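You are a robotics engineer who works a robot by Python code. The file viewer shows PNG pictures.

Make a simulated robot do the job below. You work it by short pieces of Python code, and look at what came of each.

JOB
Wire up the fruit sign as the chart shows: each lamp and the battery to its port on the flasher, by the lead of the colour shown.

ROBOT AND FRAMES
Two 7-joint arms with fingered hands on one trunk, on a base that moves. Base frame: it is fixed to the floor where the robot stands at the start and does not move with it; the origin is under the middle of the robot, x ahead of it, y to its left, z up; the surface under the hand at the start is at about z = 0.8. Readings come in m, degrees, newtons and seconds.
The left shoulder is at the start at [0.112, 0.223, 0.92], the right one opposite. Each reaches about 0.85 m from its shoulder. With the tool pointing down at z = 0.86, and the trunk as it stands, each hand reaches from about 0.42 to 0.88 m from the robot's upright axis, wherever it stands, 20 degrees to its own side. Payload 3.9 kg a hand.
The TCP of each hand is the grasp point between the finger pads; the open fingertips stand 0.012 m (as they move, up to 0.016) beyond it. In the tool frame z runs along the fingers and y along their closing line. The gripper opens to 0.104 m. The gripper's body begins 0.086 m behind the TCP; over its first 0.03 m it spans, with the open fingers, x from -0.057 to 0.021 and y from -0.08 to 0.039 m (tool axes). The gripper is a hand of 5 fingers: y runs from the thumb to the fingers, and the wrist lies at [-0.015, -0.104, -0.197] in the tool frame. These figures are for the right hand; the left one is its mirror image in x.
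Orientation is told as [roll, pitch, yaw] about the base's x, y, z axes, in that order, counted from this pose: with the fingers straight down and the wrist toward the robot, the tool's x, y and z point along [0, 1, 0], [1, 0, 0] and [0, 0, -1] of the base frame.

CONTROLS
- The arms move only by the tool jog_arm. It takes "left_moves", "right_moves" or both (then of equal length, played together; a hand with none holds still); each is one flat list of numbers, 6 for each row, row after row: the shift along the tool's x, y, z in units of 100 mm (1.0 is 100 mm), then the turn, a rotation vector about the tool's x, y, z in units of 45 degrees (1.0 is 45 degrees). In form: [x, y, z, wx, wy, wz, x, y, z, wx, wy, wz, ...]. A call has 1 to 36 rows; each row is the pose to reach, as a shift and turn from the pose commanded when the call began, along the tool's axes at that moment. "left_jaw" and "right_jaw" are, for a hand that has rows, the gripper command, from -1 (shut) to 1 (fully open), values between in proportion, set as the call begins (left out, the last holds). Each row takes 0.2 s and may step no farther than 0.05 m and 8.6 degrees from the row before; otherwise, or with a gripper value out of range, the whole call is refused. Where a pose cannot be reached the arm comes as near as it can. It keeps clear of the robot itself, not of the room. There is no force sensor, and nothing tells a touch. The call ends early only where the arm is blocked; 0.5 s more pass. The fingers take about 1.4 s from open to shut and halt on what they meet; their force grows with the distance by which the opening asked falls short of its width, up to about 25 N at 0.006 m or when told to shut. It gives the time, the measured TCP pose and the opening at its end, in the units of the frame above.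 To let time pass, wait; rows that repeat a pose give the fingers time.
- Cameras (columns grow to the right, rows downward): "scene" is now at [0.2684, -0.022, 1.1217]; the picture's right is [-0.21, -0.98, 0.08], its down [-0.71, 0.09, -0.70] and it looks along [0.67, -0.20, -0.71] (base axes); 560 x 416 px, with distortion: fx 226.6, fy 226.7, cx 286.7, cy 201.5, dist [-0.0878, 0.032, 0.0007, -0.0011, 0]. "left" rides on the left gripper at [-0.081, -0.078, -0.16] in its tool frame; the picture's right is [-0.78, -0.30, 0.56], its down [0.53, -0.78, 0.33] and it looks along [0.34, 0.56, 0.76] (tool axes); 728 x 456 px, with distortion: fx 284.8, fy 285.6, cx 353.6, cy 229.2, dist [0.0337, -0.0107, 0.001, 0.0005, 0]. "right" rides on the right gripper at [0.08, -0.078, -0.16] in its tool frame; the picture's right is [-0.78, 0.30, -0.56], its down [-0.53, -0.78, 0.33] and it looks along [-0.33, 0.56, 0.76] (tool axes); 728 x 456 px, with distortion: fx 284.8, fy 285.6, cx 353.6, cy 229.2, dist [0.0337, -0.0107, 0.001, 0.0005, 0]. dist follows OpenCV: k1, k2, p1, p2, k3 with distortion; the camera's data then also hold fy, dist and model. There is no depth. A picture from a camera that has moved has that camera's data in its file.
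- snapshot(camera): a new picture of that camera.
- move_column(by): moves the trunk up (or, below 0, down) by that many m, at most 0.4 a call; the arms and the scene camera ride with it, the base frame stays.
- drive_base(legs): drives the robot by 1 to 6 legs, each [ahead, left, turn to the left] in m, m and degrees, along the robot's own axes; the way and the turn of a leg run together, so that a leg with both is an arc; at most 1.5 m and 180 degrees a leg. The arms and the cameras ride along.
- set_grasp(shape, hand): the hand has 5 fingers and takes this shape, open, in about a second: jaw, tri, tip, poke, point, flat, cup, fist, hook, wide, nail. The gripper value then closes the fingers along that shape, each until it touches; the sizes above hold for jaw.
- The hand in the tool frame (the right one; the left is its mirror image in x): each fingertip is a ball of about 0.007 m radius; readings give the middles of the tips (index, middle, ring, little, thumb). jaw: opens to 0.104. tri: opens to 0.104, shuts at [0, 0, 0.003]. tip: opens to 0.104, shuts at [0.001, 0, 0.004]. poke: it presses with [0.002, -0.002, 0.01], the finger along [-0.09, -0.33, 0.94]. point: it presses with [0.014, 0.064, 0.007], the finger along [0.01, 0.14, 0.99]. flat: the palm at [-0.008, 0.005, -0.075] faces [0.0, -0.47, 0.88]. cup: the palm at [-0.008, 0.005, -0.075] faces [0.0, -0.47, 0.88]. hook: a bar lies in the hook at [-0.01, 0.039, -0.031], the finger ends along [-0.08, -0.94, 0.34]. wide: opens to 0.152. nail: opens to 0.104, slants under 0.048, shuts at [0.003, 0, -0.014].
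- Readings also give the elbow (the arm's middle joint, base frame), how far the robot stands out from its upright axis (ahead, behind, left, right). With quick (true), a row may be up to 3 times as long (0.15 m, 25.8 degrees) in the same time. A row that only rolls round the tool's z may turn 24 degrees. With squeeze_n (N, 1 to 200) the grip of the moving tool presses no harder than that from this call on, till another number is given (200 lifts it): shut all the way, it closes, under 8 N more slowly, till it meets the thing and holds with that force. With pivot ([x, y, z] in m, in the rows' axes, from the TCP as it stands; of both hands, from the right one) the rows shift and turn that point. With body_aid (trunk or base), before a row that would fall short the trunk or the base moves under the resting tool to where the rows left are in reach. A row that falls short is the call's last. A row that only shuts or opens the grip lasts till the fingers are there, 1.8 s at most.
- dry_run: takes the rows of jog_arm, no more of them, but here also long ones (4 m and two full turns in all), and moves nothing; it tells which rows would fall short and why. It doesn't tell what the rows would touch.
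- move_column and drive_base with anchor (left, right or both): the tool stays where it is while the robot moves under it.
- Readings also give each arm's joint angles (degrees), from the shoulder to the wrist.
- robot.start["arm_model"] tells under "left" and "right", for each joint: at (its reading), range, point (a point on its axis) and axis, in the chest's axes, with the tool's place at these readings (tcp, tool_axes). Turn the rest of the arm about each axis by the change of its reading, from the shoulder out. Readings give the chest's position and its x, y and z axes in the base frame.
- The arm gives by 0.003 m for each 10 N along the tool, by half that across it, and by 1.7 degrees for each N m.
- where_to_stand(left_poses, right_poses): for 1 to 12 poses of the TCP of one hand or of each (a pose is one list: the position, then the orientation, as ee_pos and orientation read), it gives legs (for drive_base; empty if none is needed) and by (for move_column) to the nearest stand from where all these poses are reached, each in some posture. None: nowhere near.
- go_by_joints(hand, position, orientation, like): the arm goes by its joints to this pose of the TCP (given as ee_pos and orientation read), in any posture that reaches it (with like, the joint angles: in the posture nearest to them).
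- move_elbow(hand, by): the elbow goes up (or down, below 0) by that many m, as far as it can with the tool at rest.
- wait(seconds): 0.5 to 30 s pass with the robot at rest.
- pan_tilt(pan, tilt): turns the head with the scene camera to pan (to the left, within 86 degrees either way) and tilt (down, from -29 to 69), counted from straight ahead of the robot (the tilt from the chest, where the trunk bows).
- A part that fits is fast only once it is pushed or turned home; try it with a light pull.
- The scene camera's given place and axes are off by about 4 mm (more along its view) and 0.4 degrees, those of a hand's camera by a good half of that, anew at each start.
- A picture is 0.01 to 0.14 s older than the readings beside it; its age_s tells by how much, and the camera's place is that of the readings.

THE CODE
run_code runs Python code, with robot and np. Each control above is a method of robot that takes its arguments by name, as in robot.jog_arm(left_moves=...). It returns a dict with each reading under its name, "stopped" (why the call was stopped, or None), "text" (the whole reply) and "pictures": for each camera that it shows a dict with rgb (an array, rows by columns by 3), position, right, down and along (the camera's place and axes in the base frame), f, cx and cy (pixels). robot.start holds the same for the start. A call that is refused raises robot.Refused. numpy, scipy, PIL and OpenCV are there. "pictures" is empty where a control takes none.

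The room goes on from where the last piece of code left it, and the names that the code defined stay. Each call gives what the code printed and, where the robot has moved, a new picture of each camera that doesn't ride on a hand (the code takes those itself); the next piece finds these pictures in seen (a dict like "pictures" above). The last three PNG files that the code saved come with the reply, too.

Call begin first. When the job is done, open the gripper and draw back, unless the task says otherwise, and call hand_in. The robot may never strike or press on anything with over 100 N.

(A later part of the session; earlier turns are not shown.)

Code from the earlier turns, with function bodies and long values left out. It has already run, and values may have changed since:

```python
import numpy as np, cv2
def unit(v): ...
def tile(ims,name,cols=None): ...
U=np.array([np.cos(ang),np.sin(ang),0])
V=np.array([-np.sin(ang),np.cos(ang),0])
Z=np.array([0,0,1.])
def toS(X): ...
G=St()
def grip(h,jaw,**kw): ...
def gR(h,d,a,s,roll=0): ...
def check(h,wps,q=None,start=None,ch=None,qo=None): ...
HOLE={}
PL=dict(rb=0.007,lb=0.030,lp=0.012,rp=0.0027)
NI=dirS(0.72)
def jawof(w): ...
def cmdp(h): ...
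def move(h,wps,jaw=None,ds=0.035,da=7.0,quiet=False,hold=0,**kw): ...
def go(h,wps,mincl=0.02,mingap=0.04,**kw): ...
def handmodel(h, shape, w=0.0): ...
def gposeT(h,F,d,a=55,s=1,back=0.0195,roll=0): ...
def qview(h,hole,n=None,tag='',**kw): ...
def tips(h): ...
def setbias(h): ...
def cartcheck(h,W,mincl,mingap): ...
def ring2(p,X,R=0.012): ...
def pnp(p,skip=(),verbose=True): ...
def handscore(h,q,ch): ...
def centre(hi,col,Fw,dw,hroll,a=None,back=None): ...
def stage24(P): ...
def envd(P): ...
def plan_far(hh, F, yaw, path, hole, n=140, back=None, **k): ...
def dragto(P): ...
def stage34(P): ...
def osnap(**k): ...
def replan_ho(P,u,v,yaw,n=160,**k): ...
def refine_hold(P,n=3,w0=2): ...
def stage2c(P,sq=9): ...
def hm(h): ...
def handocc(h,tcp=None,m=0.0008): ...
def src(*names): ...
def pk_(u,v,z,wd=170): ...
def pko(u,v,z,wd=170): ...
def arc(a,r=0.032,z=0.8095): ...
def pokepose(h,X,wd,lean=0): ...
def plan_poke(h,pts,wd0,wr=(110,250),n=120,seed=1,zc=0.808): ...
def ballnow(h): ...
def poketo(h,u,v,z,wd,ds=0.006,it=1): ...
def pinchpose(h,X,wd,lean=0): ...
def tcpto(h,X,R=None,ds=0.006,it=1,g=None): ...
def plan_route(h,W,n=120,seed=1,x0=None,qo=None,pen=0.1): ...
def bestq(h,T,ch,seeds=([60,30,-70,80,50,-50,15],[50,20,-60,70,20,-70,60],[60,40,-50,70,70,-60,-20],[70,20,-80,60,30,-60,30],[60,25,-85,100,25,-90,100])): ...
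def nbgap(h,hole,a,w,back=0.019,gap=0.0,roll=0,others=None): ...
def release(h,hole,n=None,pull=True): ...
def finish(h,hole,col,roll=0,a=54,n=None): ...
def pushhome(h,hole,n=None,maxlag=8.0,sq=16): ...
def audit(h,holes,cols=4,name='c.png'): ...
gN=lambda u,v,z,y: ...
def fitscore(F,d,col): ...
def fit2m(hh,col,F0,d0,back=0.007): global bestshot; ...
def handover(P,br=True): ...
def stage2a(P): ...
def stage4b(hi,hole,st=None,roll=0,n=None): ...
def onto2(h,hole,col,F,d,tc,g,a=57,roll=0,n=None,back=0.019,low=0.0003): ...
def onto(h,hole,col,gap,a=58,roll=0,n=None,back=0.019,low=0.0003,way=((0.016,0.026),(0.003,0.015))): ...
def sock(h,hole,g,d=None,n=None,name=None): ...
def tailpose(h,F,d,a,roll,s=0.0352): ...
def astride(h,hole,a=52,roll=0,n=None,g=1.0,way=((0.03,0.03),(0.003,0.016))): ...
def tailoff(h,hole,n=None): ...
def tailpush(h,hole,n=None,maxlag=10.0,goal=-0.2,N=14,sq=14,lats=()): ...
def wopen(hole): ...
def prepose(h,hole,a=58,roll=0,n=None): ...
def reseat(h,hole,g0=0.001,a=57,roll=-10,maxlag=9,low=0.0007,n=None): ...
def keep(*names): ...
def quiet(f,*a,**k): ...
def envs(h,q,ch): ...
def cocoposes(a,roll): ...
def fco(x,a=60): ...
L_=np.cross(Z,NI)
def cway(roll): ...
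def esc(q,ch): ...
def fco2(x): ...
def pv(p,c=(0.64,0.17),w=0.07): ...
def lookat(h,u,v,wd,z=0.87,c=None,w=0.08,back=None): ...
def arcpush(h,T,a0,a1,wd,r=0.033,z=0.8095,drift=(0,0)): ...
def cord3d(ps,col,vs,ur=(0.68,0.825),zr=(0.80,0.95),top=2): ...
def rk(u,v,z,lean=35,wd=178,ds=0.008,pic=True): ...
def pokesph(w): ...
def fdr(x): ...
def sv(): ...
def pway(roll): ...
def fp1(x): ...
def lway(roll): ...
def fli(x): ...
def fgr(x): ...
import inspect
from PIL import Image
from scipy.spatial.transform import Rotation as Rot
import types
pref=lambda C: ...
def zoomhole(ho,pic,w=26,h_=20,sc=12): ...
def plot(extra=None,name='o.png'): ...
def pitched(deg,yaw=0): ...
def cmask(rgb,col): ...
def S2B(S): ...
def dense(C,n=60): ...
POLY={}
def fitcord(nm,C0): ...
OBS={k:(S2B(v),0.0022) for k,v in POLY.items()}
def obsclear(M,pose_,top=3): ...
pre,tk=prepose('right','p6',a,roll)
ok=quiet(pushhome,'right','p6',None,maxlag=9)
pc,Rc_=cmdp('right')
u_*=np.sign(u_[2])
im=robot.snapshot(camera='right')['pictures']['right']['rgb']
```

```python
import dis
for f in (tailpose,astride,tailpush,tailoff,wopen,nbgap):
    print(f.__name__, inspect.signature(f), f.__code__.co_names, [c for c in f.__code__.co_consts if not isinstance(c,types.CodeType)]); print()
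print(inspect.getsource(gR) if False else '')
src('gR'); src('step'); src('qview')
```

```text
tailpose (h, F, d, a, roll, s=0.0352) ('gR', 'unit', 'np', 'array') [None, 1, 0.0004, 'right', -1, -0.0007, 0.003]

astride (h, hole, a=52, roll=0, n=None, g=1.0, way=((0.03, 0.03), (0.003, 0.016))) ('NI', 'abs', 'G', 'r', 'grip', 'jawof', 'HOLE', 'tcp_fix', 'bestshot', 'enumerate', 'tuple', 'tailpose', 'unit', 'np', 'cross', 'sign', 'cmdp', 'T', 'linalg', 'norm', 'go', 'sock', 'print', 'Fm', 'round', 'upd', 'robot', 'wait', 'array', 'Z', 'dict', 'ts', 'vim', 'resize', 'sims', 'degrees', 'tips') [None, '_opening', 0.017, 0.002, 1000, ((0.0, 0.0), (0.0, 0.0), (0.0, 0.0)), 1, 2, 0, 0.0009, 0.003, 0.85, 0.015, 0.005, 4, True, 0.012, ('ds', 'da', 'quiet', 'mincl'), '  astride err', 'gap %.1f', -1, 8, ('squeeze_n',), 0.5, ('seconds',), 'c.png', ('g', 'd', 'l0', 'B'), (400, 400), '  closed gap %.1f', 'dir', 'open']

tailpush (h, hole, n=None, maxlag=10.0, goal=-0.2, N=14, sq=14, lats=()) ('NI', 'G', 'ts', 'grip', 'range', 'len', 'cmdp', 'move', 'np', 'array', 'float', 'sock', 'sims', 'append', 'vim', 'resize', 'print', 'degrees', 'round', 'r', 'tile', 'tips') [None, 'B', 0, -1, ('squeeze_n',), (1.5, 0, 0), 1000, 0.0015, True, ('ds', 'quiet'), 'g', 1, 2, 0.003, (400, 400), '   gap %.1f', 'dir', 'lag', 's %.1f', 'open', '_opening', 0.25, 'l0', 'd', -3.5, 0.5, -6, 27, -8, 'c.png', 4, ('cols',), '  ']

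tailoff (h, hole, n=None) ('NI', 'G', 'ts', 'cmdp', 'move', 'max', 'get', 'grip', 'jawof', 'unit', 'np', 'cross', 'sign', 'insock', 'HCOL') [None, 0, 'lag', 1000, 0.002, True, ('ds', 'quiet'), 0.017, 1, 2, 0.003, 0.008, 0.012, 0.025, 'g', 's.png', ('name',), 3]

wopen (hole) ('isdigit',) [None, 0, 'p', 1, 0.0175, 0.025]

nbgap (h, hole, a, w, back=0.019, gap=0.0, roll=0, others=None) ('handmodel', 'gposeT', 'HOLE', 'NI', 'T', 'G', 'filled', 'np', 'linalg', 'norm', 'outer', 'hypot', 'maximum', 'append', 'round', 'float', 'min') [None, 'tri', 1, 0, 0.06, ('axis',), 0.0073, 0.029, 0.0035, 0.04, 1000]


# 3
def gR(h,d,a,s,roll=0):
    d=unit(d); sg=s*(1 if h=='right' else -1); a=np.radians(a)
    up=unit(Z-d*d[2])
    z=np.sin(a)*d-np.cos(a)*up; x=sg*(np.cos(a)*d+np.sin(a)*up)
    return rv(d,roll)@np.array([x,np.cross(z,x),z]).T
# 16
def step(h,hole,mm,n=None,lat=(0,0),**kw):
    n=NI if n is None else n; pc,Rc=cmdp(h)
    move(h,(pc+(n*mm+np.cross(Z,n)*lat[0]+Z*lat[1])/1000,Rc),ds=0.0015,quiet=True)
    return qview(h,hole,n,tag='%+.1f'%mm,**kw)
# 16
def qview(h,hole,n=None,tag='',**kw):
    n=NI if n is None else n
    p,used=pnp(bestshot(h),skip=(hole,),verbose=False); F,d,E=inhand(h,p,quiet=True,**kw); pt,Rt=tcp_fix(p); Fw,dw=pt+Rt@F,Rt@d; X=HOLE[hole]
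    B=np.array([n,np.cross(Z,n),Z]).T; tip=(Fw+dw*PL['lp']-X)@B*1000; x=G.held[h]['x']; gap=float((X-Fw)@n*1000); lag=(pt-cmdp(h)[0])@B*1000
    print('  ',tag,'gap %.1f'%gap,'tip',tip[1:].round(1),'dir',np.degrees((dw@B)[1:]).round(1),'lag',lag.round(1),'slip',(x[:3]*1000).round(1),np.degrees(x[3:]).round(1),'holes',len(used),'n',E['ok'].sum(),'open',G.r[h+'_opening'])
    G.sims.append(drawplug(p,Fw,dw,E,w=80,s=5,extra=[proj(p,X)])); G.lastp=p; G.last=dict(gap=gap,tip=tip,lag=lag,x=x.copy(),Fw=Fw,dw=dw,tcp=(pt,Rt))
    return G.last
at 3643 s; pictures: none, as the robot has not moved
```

```python
def setobs(hole,own):
    global OBS
    OBS={k:(S2B(v),0.0022) for k,v in POLY.items()}
    OBS[own]=(S2B(POLY[own][20:]),0.0022)
    for ho in HOLE:
        if ho not in(hole,'batt'):
            OBS[ho]=(np.array([np.array(HOLE[ho])-U*t for t in np.linspace(0.003,0.024,6)]),0.007)
            OBS[ho+'t']=(np.array([np.array(HOLE[ho])-U*t for t in np.linspace(0.028,0.042,4)]),0.0035)
POLY['pinkB']=dense([[0.8,-0.176,0.845],[0.785,-0.178,0.844],[0.745,-0.207,0.826],[0.716,-0.249,0.815]],80)
setobs('p7','orangeB')
print(PL)
Mo=handmodel('right','tri',0.004); Mc=handmodel('right','tri',-0.002)
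F7=np.array(HOLE['p7'])-NI*0.001
for a in (42,48,55):
    for roll in (-20,-10,0,10):
        t1=tailpose('right',F7,NI,a,roll); t2=gposeT('right',F7,NI,a,1,0.019,roll)
        print(a,roll,'tail',obsclear(Mo,t1,3),'| barrel',obsclear(Mo,t2,3))
```

```text
{'rb': 0.0067, 'lb': 0.0274, 'lp': 0.0098, 'rp': 0.0027}
42 -20 tail [(-11.2, 'yellowT'), (1.1, 'blueT'), (1.4, 'p6t')] | barrel [(-15.7, 'yellowT'), (-1.7, 'p6t'), (-0.8, 'p6')]
42 -10 tail [(-3.5, 'blueT'), (4.2, 'p6t'), (6.5, 'purpleB')] | barrel [(-2.0, 'blueT'), (1.5, 'p6'), (3.3, 'p6t')]
42 0 tail [(-7.6, 'blueT'), (5.6, 'p8t'), (6.8, 'pinkB')] | barrel [(-7.0, 'blueT'), (1.2, 'p8t'), (3.2, 'p8')]
42 10 tail [(-8.6, 'blueT'), (4.3, 'p8t'), (4.8, 'pinkB')] | barrel [(-9.0, 'blueT'), (-1.8, 'p8t'), (0.7, 'pinkB')]
48 -20 tail [(-14.6, 'yellowT'), (-0.2, 'blueT'), (2.2, 'p6t')] | barrel [(-22.1, 'yellowT'), (-2.4, 'p6t'), (-0.4, 'blueT')]
48 -10 tail [(-5.0, 'blueT'), (4.2, 'p6t'), (6.4, 'purpleB')] | barrel [(-3.6, 'blueT'), (1.7, 'p6'), (1.9, 'yellowT')]
48 0 tail [(-8.4, 'blueT'), (5.5, 'p8t'), (6.2, 'pinkB')] | barrel [(-7.8, 'blueT'), (0.4, 'p8t'), (2.6, 'pinkB')]
48 10 tail [(-8.9, 'blueT'), (3.8, 'p8t'), (5.1, 'pinkB')] | barrel [(-10.2, 'blueT'), (-2.4, 'p8t'), (0.3, 'pinkB')]
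55 -20 tail [(-12.9, 'yellowT'), (-4.3, 'blueT'), (3.1, 'purpleB')] | barrel [(-24.5, 'yellowT'), (-3.8, 'blueT'), (-3.1, 'p6t')]
55 -10 tail [(-7.1, 'blueT'), (3.9, 'yellowT'), (4.5, 'p6t')] | barrel [(-5.2, 'blueT'), (-5.0, 'yellowT'), (1.1, 'p6t')]
55 0 tail [(-8.7, 'blueT'), (5.5, 'p8t'), (5.8, 'pinkB')] | barrel [(-9.1, 'blueT'), (-0.7, 'p8t'), (2.0, 'pinkB')]
55 10 tail [(-9.2, 'blueT'), (3.4, 'p8t'), (5.3, 'pinkB')] | barrel [(-9.6, 'blueT'), (-2.5, 'p8t'), (-0.1, 'pinkB')]
at 3643 s; pictures: none, as the robot has not moved
```

```python
for a,roll in ((42,-11),(44,-10),(44,-12),(46,-11)):
    t1=tailpose('right',F7,NI,a,roll); u_=unit(np.cross(NI,t1[1][:,1])); u_*=np.sign(u_[2])
    c=check('right',[(t1[0]-NI*0.04+u_*0.035,t1[1]),(t1[0]+NI*0.004,t1[1])]); print(a,roll,{k:c[k] for k in c if k!='q'})
    for b,up_ in ((0.045,0.04),(0.03,0.03),(0.02,0.02),(0.003,0.016),(0.006,0.012),(0,0)):
        print('   ',b,up_,obsclear(Mo,(t1[0]-NI*b+u_*up_,t1[1]),3))
    print('    pushed',obsclear(Mc,(t1[0]+NI*0.004,t1[1]),3))
```

```text
42 -11 {'err': np.float64(0.0001), 'mar': 36, 'cl': (0.037, 'cam-sign'), 'gap': 0.451}
    0.045 0.04 [(23.4, 'blueT'), (37.3, 'orangeT'), (39.7, 'orangeB')]
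    0.03 0.03 [(13.3, 'blueT'), (27.3, 'purpleB'), (28.1, 'p6t')]
    0.02 0.02 [(5.9, 'blueT'), (17.3, 'p6t'), (18.7, 'purpleB')]
    0.003 0.016 [(2.8, 'blueT'), (11.1, 'p6t'), (12.7, 'p6')]
    0.006 0.012 [(1.2, 'blueT'), (9.6, 'p6t'), (12.1, 'purpleB')]
    0 0 [(-3.0, 'blueT'), (3.9, 'p6t'), (6.2, 'purpleB')]
    pushed [(-1.4, 'blueT'), (8.1, 'p6t'), (9.4, 'yellowT')]
44 -10 {'err': np.float64(0.0001), 'mar': 38, 'cl': (0.044, 'cam-sign'), 'gap': 0.452}
    0.045 0.04 [(22.6, 'blueT'), (38.2, 'orangeT'), (40.0, 'orangeB')]
    0.03 0.03 [(12.6, 'blueT'), (27.8, 'purpleB'), (28.5, 'p6t')]
    0.02 0.02 [(5.1, 'blueT'), (17.6, 'p6t'), (19.1, 'purpleB')]
    0.003 0.016 [(1.9, 'blueT'), (11.5, 'p6t'), (12.9, 'p6')]
    0.006 0.012 [(0.4, 'blueT'), (9.9, 'p6t'), (12.5, 'purpleB')]
    0 0 [(-4.2, 'blueT'), (4.2, 'p6t'), (6.5, 'purpleB')]
    pushed [(-2.9, 'blueT'), (8.4, 'p6t'), (9.9, 'yellowT')]
44 -12 {'err': np.float64(0.0001), 'mar': 38, 'cl': (0.044, 'cam-sign'), 'gap': 0.451}
    0.045 0.04 [(23.7, 'blueT'), (38.1, 'orangeT'), (39.2, 'purpleB')]
    0.03 0.03 [(13.7, 'blueT'), (26.8, 'purpleB'), (27.6, 'p6t')]
    0.02 0.02 [(6.2, 'blueT'), (16.9, 'p6t'), (18.3, 'purpleB')]
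    0.003 0.016 [(3.0, 'blueT'), (10.6, 'p6t'), (12.4, 'p6')]
    0.006 0.012 [(1.4, 'blueT'), (9.2, 'p6t'), (11.7, 'purpleB')]
    0 0 [(-3.0, 'blueT'), (3.7, 'p6t'), (5.8, 'purpleB')]
    pushed [(-1.9, 'blueT'), (5.0, 'yellowT'), (7.7, 'p6t')]
46 -11 {'err': np.float64(0.0001), 'mar': 38, 'cl': (0.05, 'cam-sign'), 'gap': 0.452}
    0.045 0.04 [(22.9, 'blueT'), (38.9, 'orangeT'), (39.7, 'orangeB')]
    0.03 0.03 [(12.9, 'blueT'), (27.3, 'purpleB'), (28.0, 'p6t')]
    0.02 0.02 [(5.4, 'blueT'), (17.2, 'p6t'), (18.7, 'purpleB')]
    0.003 0.016 [(2.2, 'blueT'), (11.0, 'p6t'), (12.6, 'p6')]
    0.006 0.012 [(0.6, 'blueT'), (9.5, 'p6t'), (12.1, 'purpleB')]
    0 0 [(-4.2, 'blueT'), (4.0, 'p6t'), (6.1, 'purpleB')]
    pushed [(-3.6, 'blueT'), (5.5, 'yellowT'), (8.0, 'p6t')]
at 3643 s; pictures: none, as the robot has not moved
```

```python
a7,r7=44,-11
t1=tailpose('right',F7,NI,a7,r7); u_=unit(np.cross(NI,t1[1][:,1])); u_*=np.sign(u_[2])
grip('right',jawof(0.017))
pc,Rc_=cmdp('right')
W=[(pc-NI*0.015+Z*0.005,Rc_),(t1[0]-NI*0.045+u_*0.04,t1[1])]
for t in (0,0.25,0.5,0.75,1):
    Rm=Rot.from_rotvec(Rot.from_matrix(W[1][1]@W[0][1].T).as_rotvec()*t).as_matrix()@W[0][1]
    print(obsclear(Mo,(W[0][0]+(W[1][0]-W[0][0])*t,Rm),2))
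go('right',W,ds=0.012,da=4,quiet=True,mincl=0.035)
quiet(audit,'right',['p6','p7','p8','berry'],name='o.png')
astride('right','p7',a=a7,roll=r7,g=1.6,way=((0.025,0.026),(0.003,0.016)))
im=robot.snapshot(camera='right')['pictures']['right']['rgb']
Image.fromarray(im).crop((200,150,480,400)).resize((1120,1000),Image.BICUBIC).save('r.png'); keep('o.png','r.png')
```

```text
[(21.1, 'orangeT'), (39.4, 'purpleB')]
[(25.4, 'orangeT'), (37.8, 'purpleB')]
[(29.7, 'orangeT'), (36.4, 'blueT')]
[(29.5, 'blueT'), (33.9, 'orangeT')]
[(23.2, 'blueT'), (38.1, 'orangeT')]
  in socket p6 gap 0.1 tilt(left,up) [3.1 1.3] off [-0.1  0.2] n 51 res 0.09 holes 4
  in socket p7 gap 1.6 tilt(left,up) [ 2.5 -2.3] off [-0.2  0.3] n 51 res 0.09 holes 4
  in socket p8 gap 0.7 tilt(left,up) [-0.1 -1.2] off [-0.1  0.1] n 56 res 0.08 holes 4
  in socket berry gap 0.0 tilt(left,up) [0.4 0.8] off [0.1 0. ] n 56 res 0.14 holes 4
  astride err [ 0.5  0.3 -0.3] gap 1.8
  closed gap 1.9 dir [-0.3 -2.5] open 0.0 idx [8.4 5.8 4.2] mid [-7.6  6.3  5.2] th [-0.5 -7.8  4.6] t 3652.8
at 3653 s; pictures: scene, o.png, r.png
```

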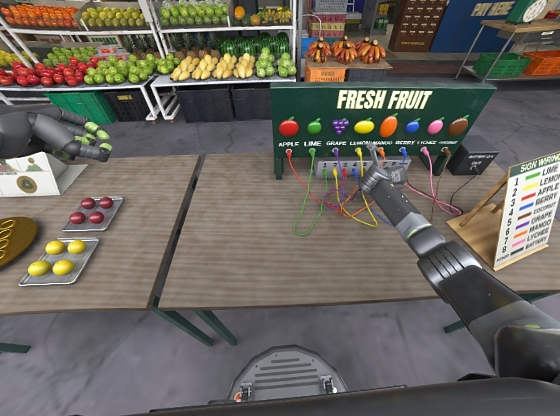

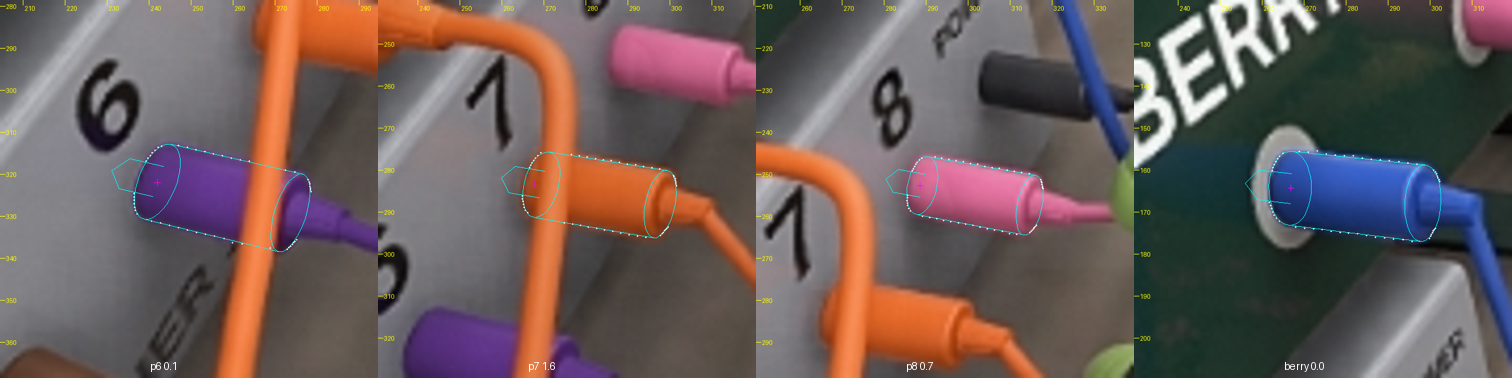

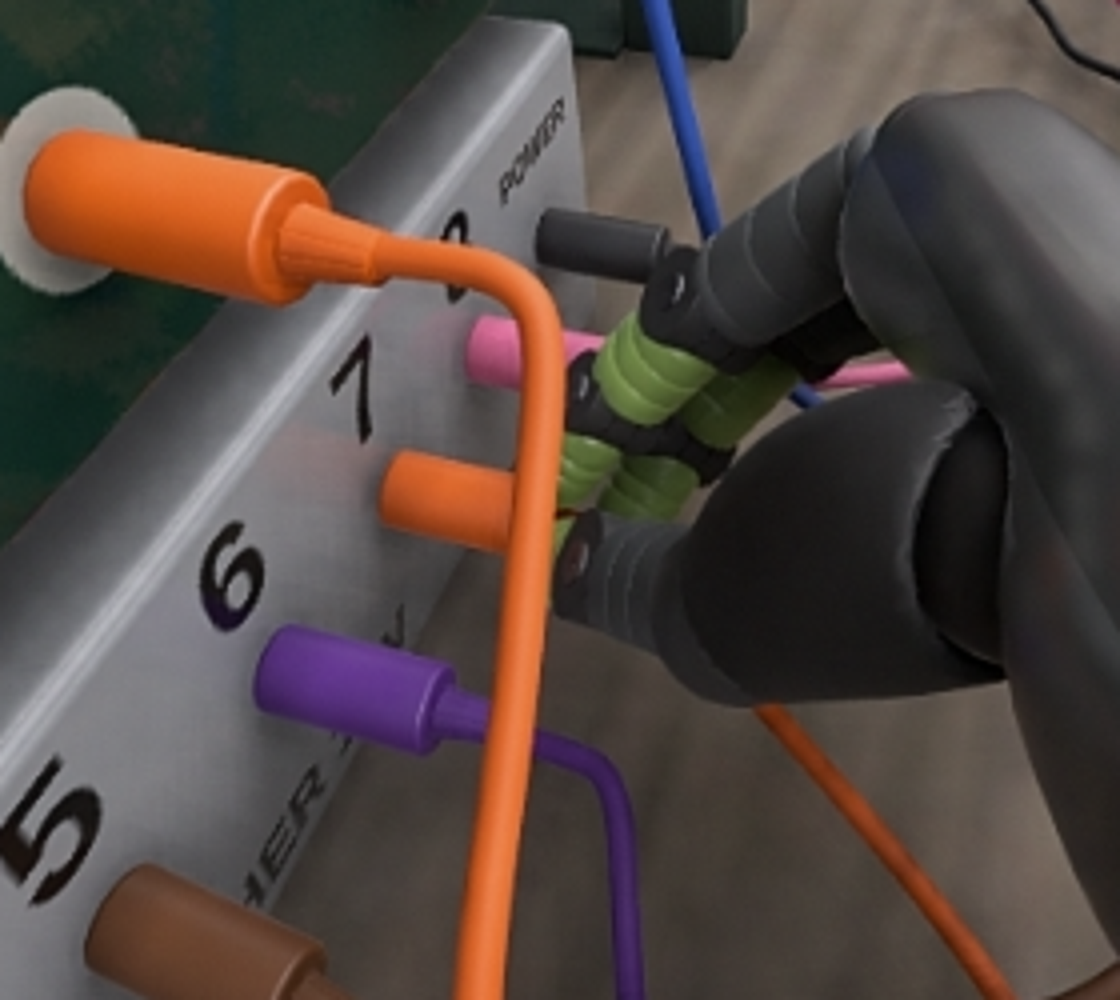

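```python
r=tailpush('right','p7',maxlag=8.0,goal=0.1,N=10)
print(r)
im=robot.snapshot(camera='right')['pictures']['right']['rgb']
Image.fromarray(im).crop((200,150,480,400)).resize((1120,1000),Image.BICUBIC).save('r.png'); keep('c.png','r.png')
```

```text
gap 1.9 dir [-0.2 -2.6] lag [-1.6  0.7 -0.1] s 36.1 open 0.0
   gap 1.8 dir [ 0.1 -2.4] lag [-2.8  0.4 -0.2] s 35.9 open 0.0
   gap 1.8 dir [ 0.6 -2.7] lag [-4.1 -0.  -0.1] s 35.6 open 0.0
   gap 1.8 dir [ 1.6 -3.3] lag [-5. -1. -0.] s 35.1 open 0.0
   gap 1.5 dir [ 1.5 -2.7] lag [-6.3 -0.6  0.3] s 35.2 open 0.0
   gap 1.2 dir [ 1.7 -2.3] lag [-7.3 -0.7  0.3] s 35.0 open 0.0
   gap 1.3 dir [ 1.8 -3.7] lag [-8.1 -1.5  0.7] s 34.1 open 0.0
   idx [8.3 4.  3.6] mid [-9.1  6.3  5.5] th [-0.8 -8.2  4. ] t 3656.5
None
at 3657 s; pictures: scene, c.png, r.png
```

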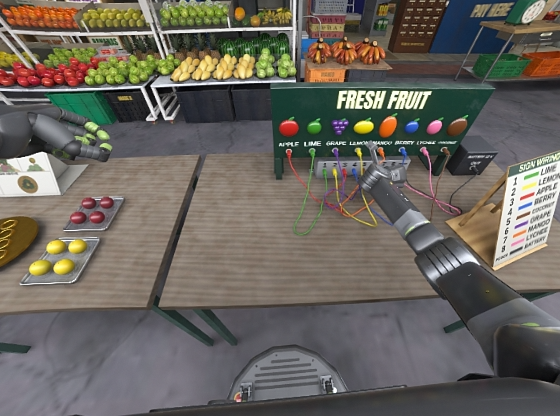

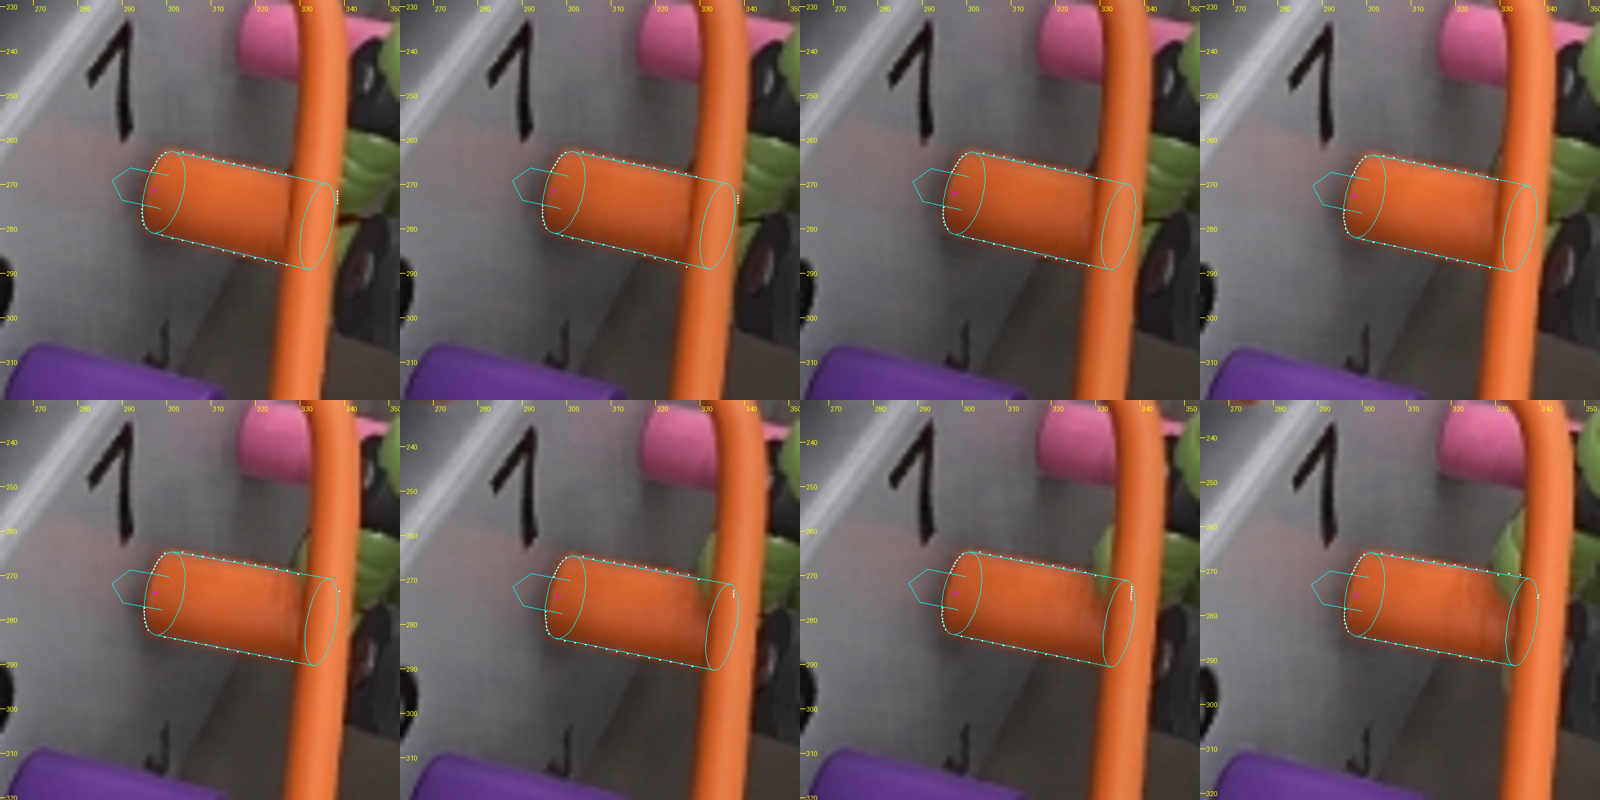

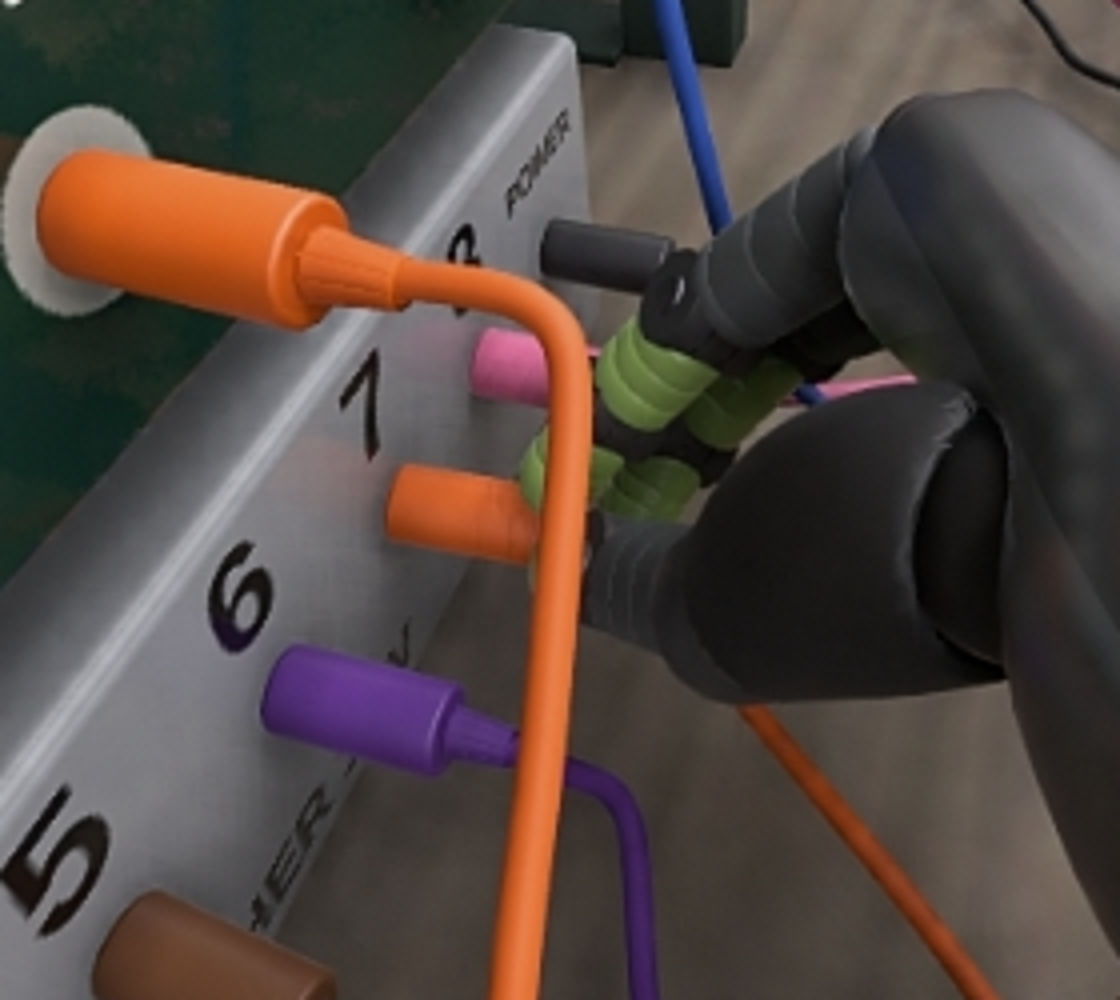

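```python
r=tailpush('right','p7',maxlag=11.0,goal=0.2,N=4,lats=((0,1.0,-1.0),(0,1.0,-1.0),(0.3,0.7,-1.0),(0.3,0.5,-0.7)))
im=robot.snapshot(camera='right')['pictures']['right']['rgb']
Image.fromarray(im).crop((200,150,480,400)).resize((1120,1000),Image.BICUBIC).save('r.png'); keep('c.png','r.png')
```

```text
gap 1.3 dir [ 1.6 -3.1] lag [-8.1 -2.4  1.3] s 34.1 open 0.0
   gap 1.3 dir [-0.1 -1.2] lag [-7.9 -2.3  1.3] s 34.0 open 0.0
   gap 0.8 dir [0.4 3.6] lag [-6.9 -2.1  1.6] s 33.2 open 0.0
   gap 0.6 dir [0.5 5.7] lag [-7.3 -2.   2.2] s 33.5 open 0.0
   idx [8.8 3.2 2.9] mid [-9.5  6.6  4.2] th [-1.8 -7.7  5. ] t 3659.5
at 3660 s; pictures: scene, c.png, r.png
```

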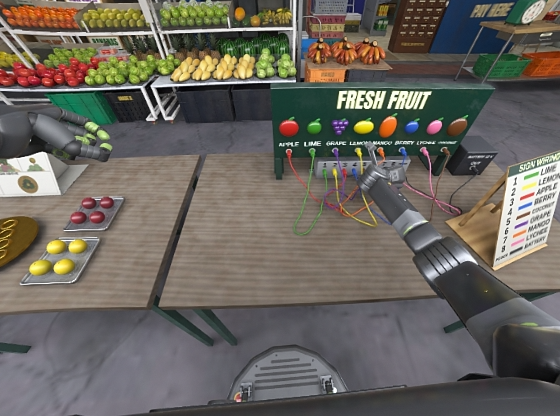

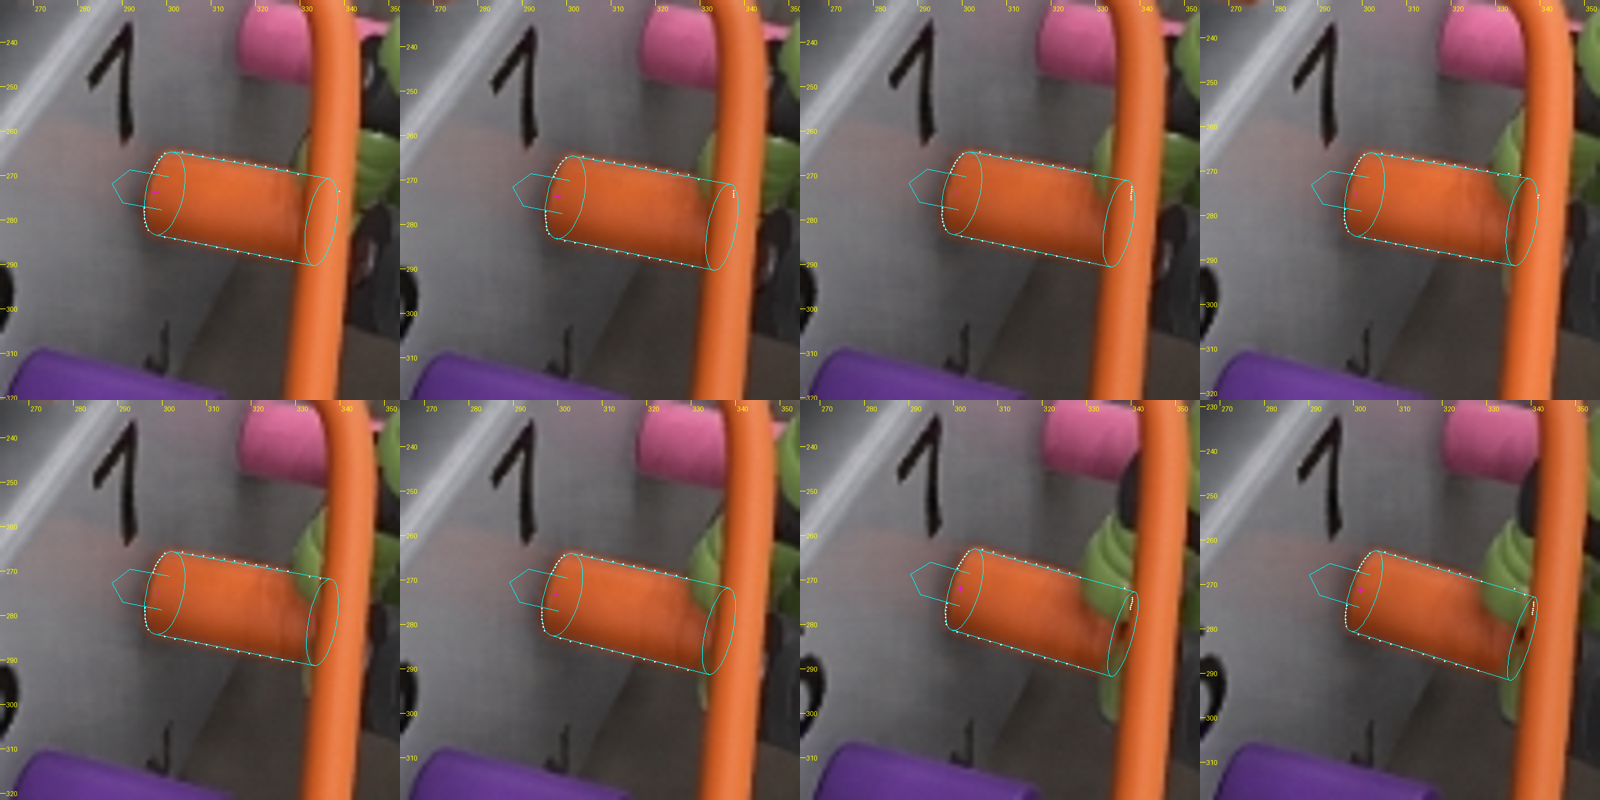

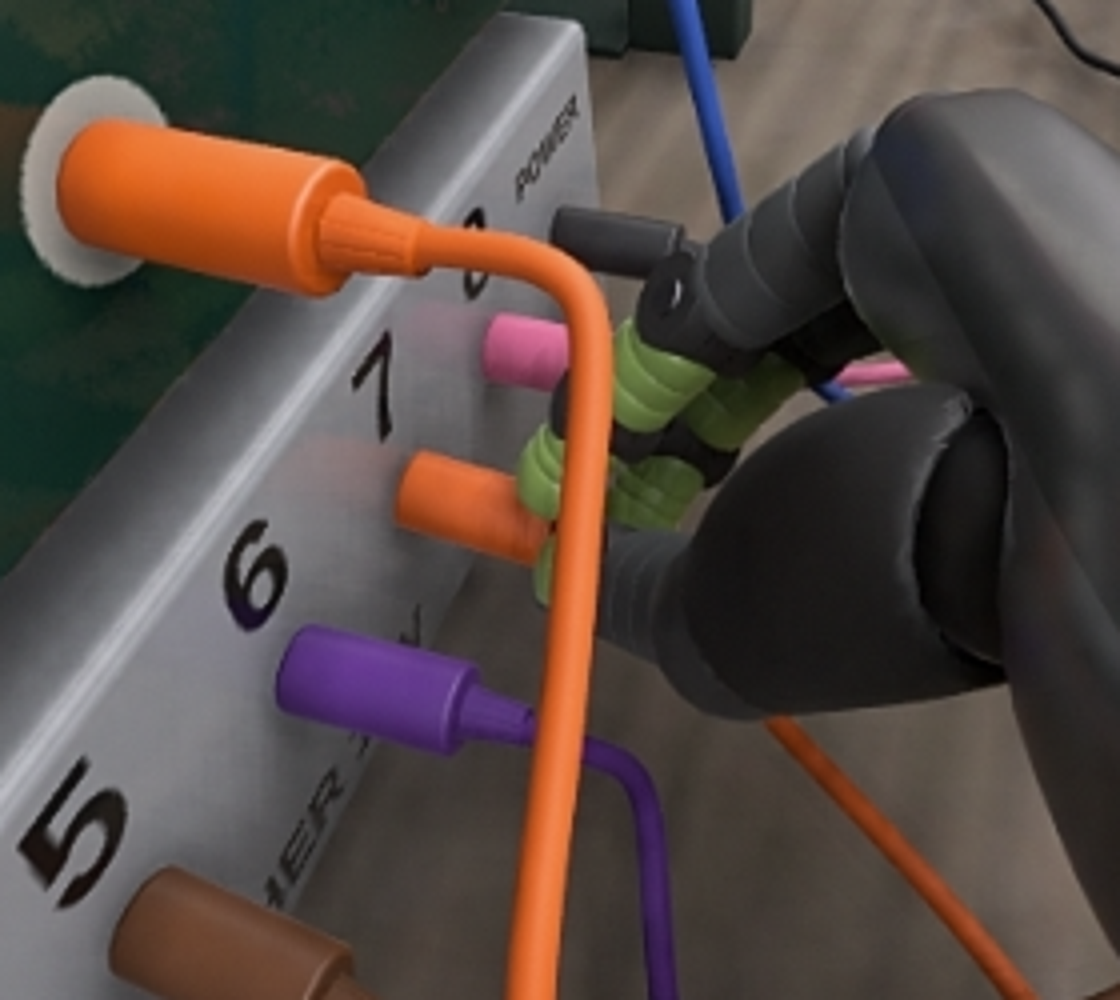

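```python
r=tailpush('right','p7',maxlag=11.0,goal=-0.5,N=2,lats=((0.0,0.0,1.0),(0.0,0.0,1.0)))
keep('c.png')
```

```text
gap 1.7 dir [-3.6  0.5] lag [-4.9 -0.8  2.1] s 29.9 open 0.0
   gap 1.5 dir [-2.9  1.7] lag [-4.8 -0.6  1.3] s 30.0 open 0.0
   idx [8.6 4.5 3.5] mid [-8.9  6.7  5.3] th [-3.2 -6.7  2.8] t 3661.1
at 3661 s; pictures: scene, c.png
```

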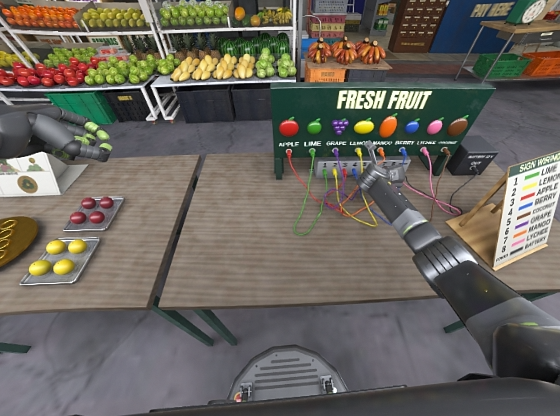

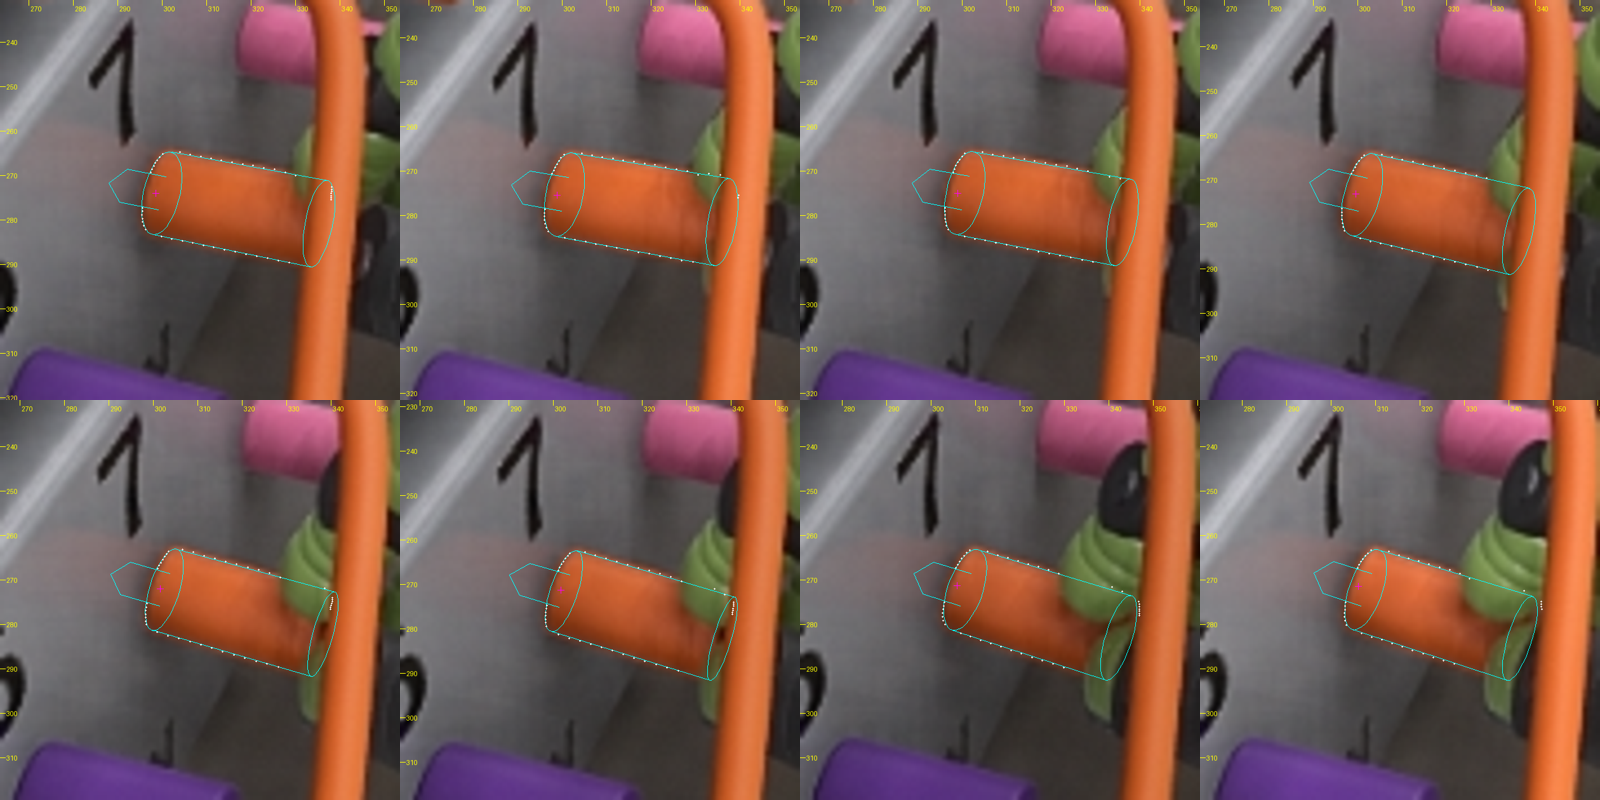

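```python
pc,Rc_=cmdp('right')
move('right',[(pc+Z*0.004-NI*0.001,Rc_),(pc+Z*0.009-NI*0.005,Rc_),(pc+Z*0.014-NI*0.010,Rc_)],ds=0.002,quiet=True)
grip('right',jawof(0.012))
pc,Rc_=cmdp('right')
move('right',[(pc+Z*0.006-NI*0.018,Rc_)],ds=0.008,quiet=True)
im=robot.snapshot(camera='right')['pictures']['right']['rgb']
Image.fromarray(im).crop((200,150,480,400)).resize((1120,1000),Image.BICUBIC).save('r.png')
quiet(audit,'right',['p6','p7','p8','berry'],name='o.png'); keep('o.png','r.png'); print(toS(cmdp('right')[0]))
```

```text
in socket p6 gap 0.1 tilt(left,up) [ 0.7 -2.8] off [-0.1  0.1] n 56 res 0.11 holes 3
  in socket p7 gap 0.6 tilt(left,up) [-3.2  1.6] off [ 0.2 -0. ] n 50 res 0.09 holes 3
  in socket p8 gap -0.4 tilt(left,up) [-1.3 -2.2] off [-0.1  0.1] n 37 res 0.15 holes 3
  in socket berry gap 0.0 tilt(left,up) [0.1 0.1] off [0.2 0. ] n 56 res 0.1 holes 3
[ 0.7723 -0.1374  0.8676]
at 3667 s; pictures: scene, r.png, o.png
```

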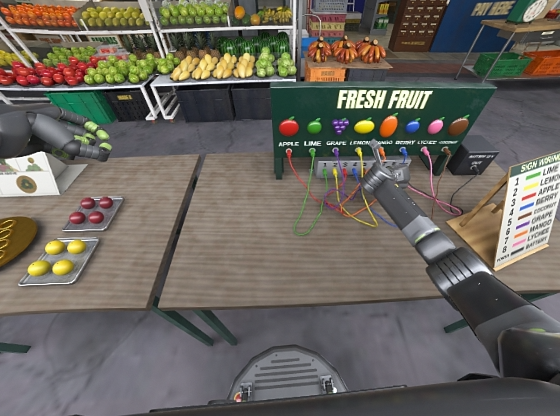

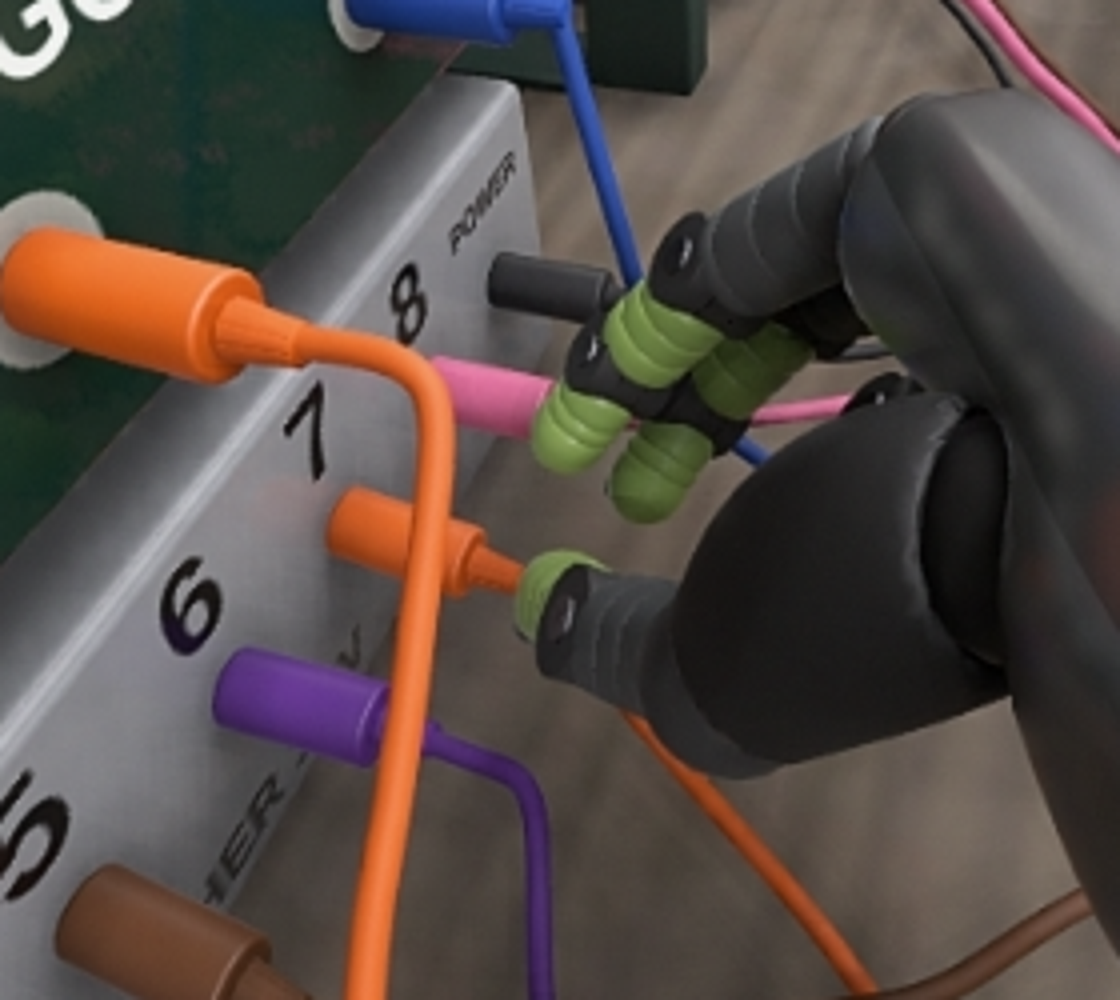

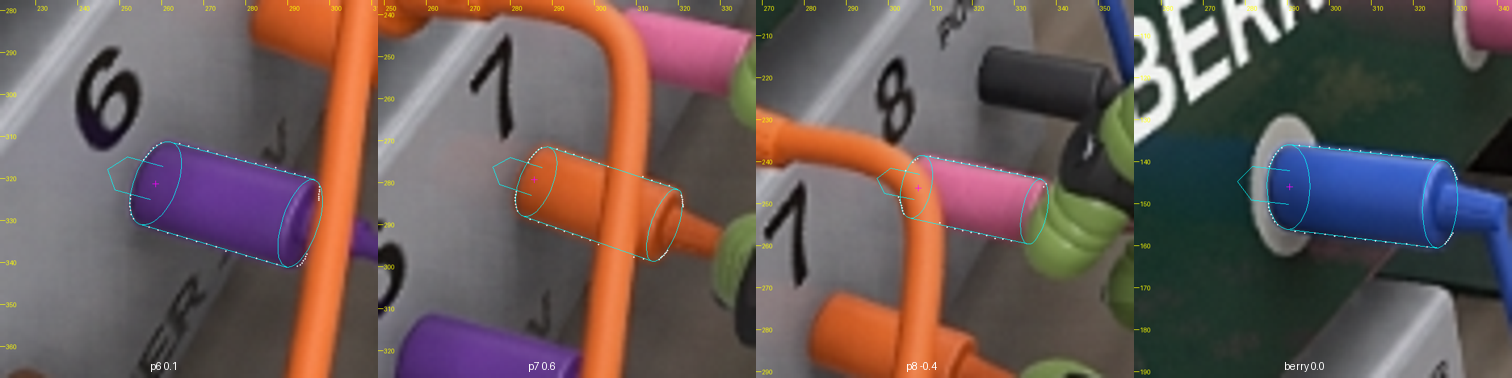

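```python
pc,Rc_=cmdp('right')
go('right',[(pc-NI*0.02+Z*0.015,Rc_)],ds=0.01,quiet=True)
quiet(audit,'right',['p6','p7','p8','p9'],name='a.png')
pc,Rc_=cmdp('right')
go('right',[(pc-NI*0.012+Z*0.01,Rc_),(pc-NI*0.012+Z*0.03+V*0.005,tk[1])],ds=0.01,quiet=True)
quiet(audit,'right',['p4','p5','p6','p7','p8','p9','mango','berry'],name='o.png')
im=robot.snapshot(camera='right')['pictures']['right']['rgb']
Image.fromarray(im).resize((1456,912)).save('r.png'); keep('a.png','o.png','r.png'); print(toS(cmdp('right')[0]))
```

```text
in socket p6 gap 0.1 tilt(left,up) [ 1.4 -2.2] off [-0.1  0.1] n 45 res 0.08 holes 4
  in socket p7 gap 0.6 tilt(left,up) [-2.8  2.6] off [0.2 0. ] n 50 res 0.1 holes 4
  in socket p8 gap 0.7 tilt(left,up) [ 0.1 -1.1] off [0.  0.1] n 56 res 0.1 holes 4
  in socket p9 gap -0.0 tilt(left,up) [-0.4 -0.1] off [-0.1  0.2] n 49 res 0.11 holes 4
  in socket p4 gap 0.1 tilt(left,up) [-0.1  0.1] off [0.  0.1] n 50 res 0.12 holes 5
  in socket p5 gap 0.0 tilt(left,up) [-3.4  1.2] off [0.2 0. ] n 48 res 0.05 holes 5
  in socket p6 gap 0.0 tilt(left,up) [2.6 1.2] off [-0.2  0.2] n 51 res 0.15 holes 5
  in socket p7 gap 1.0 tilt(left,up) [-3.1 -0.1] off [0.1 0. ] n 56 res 0.09 holes 5
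  in socket p8 gap 0.9 tilt(left,up) [ 0.7 -0.9] off [-0.1  0.1] n 56 res 0.06 holes 5
  in socket p9 gap -0.0 tilt(left,up) [ 1.  -0.8] off [-0.   0.1] n 52 res 0.09 holes 5
  in socket mango gap 0.2 tilt(left,up) [-1.3  0.5] off [0.2 0.1] n 56 res 0.09 holes 5
  in socket berry gap 0.0 tilt(left,up) [0.5 1.2] off [0.1 0. ] n 56 res 0.08 holes 5
[ 0.7403 -0.1328  0.9126]
at 3671 s; pictures: scene, a.png, o.png, r.png
```

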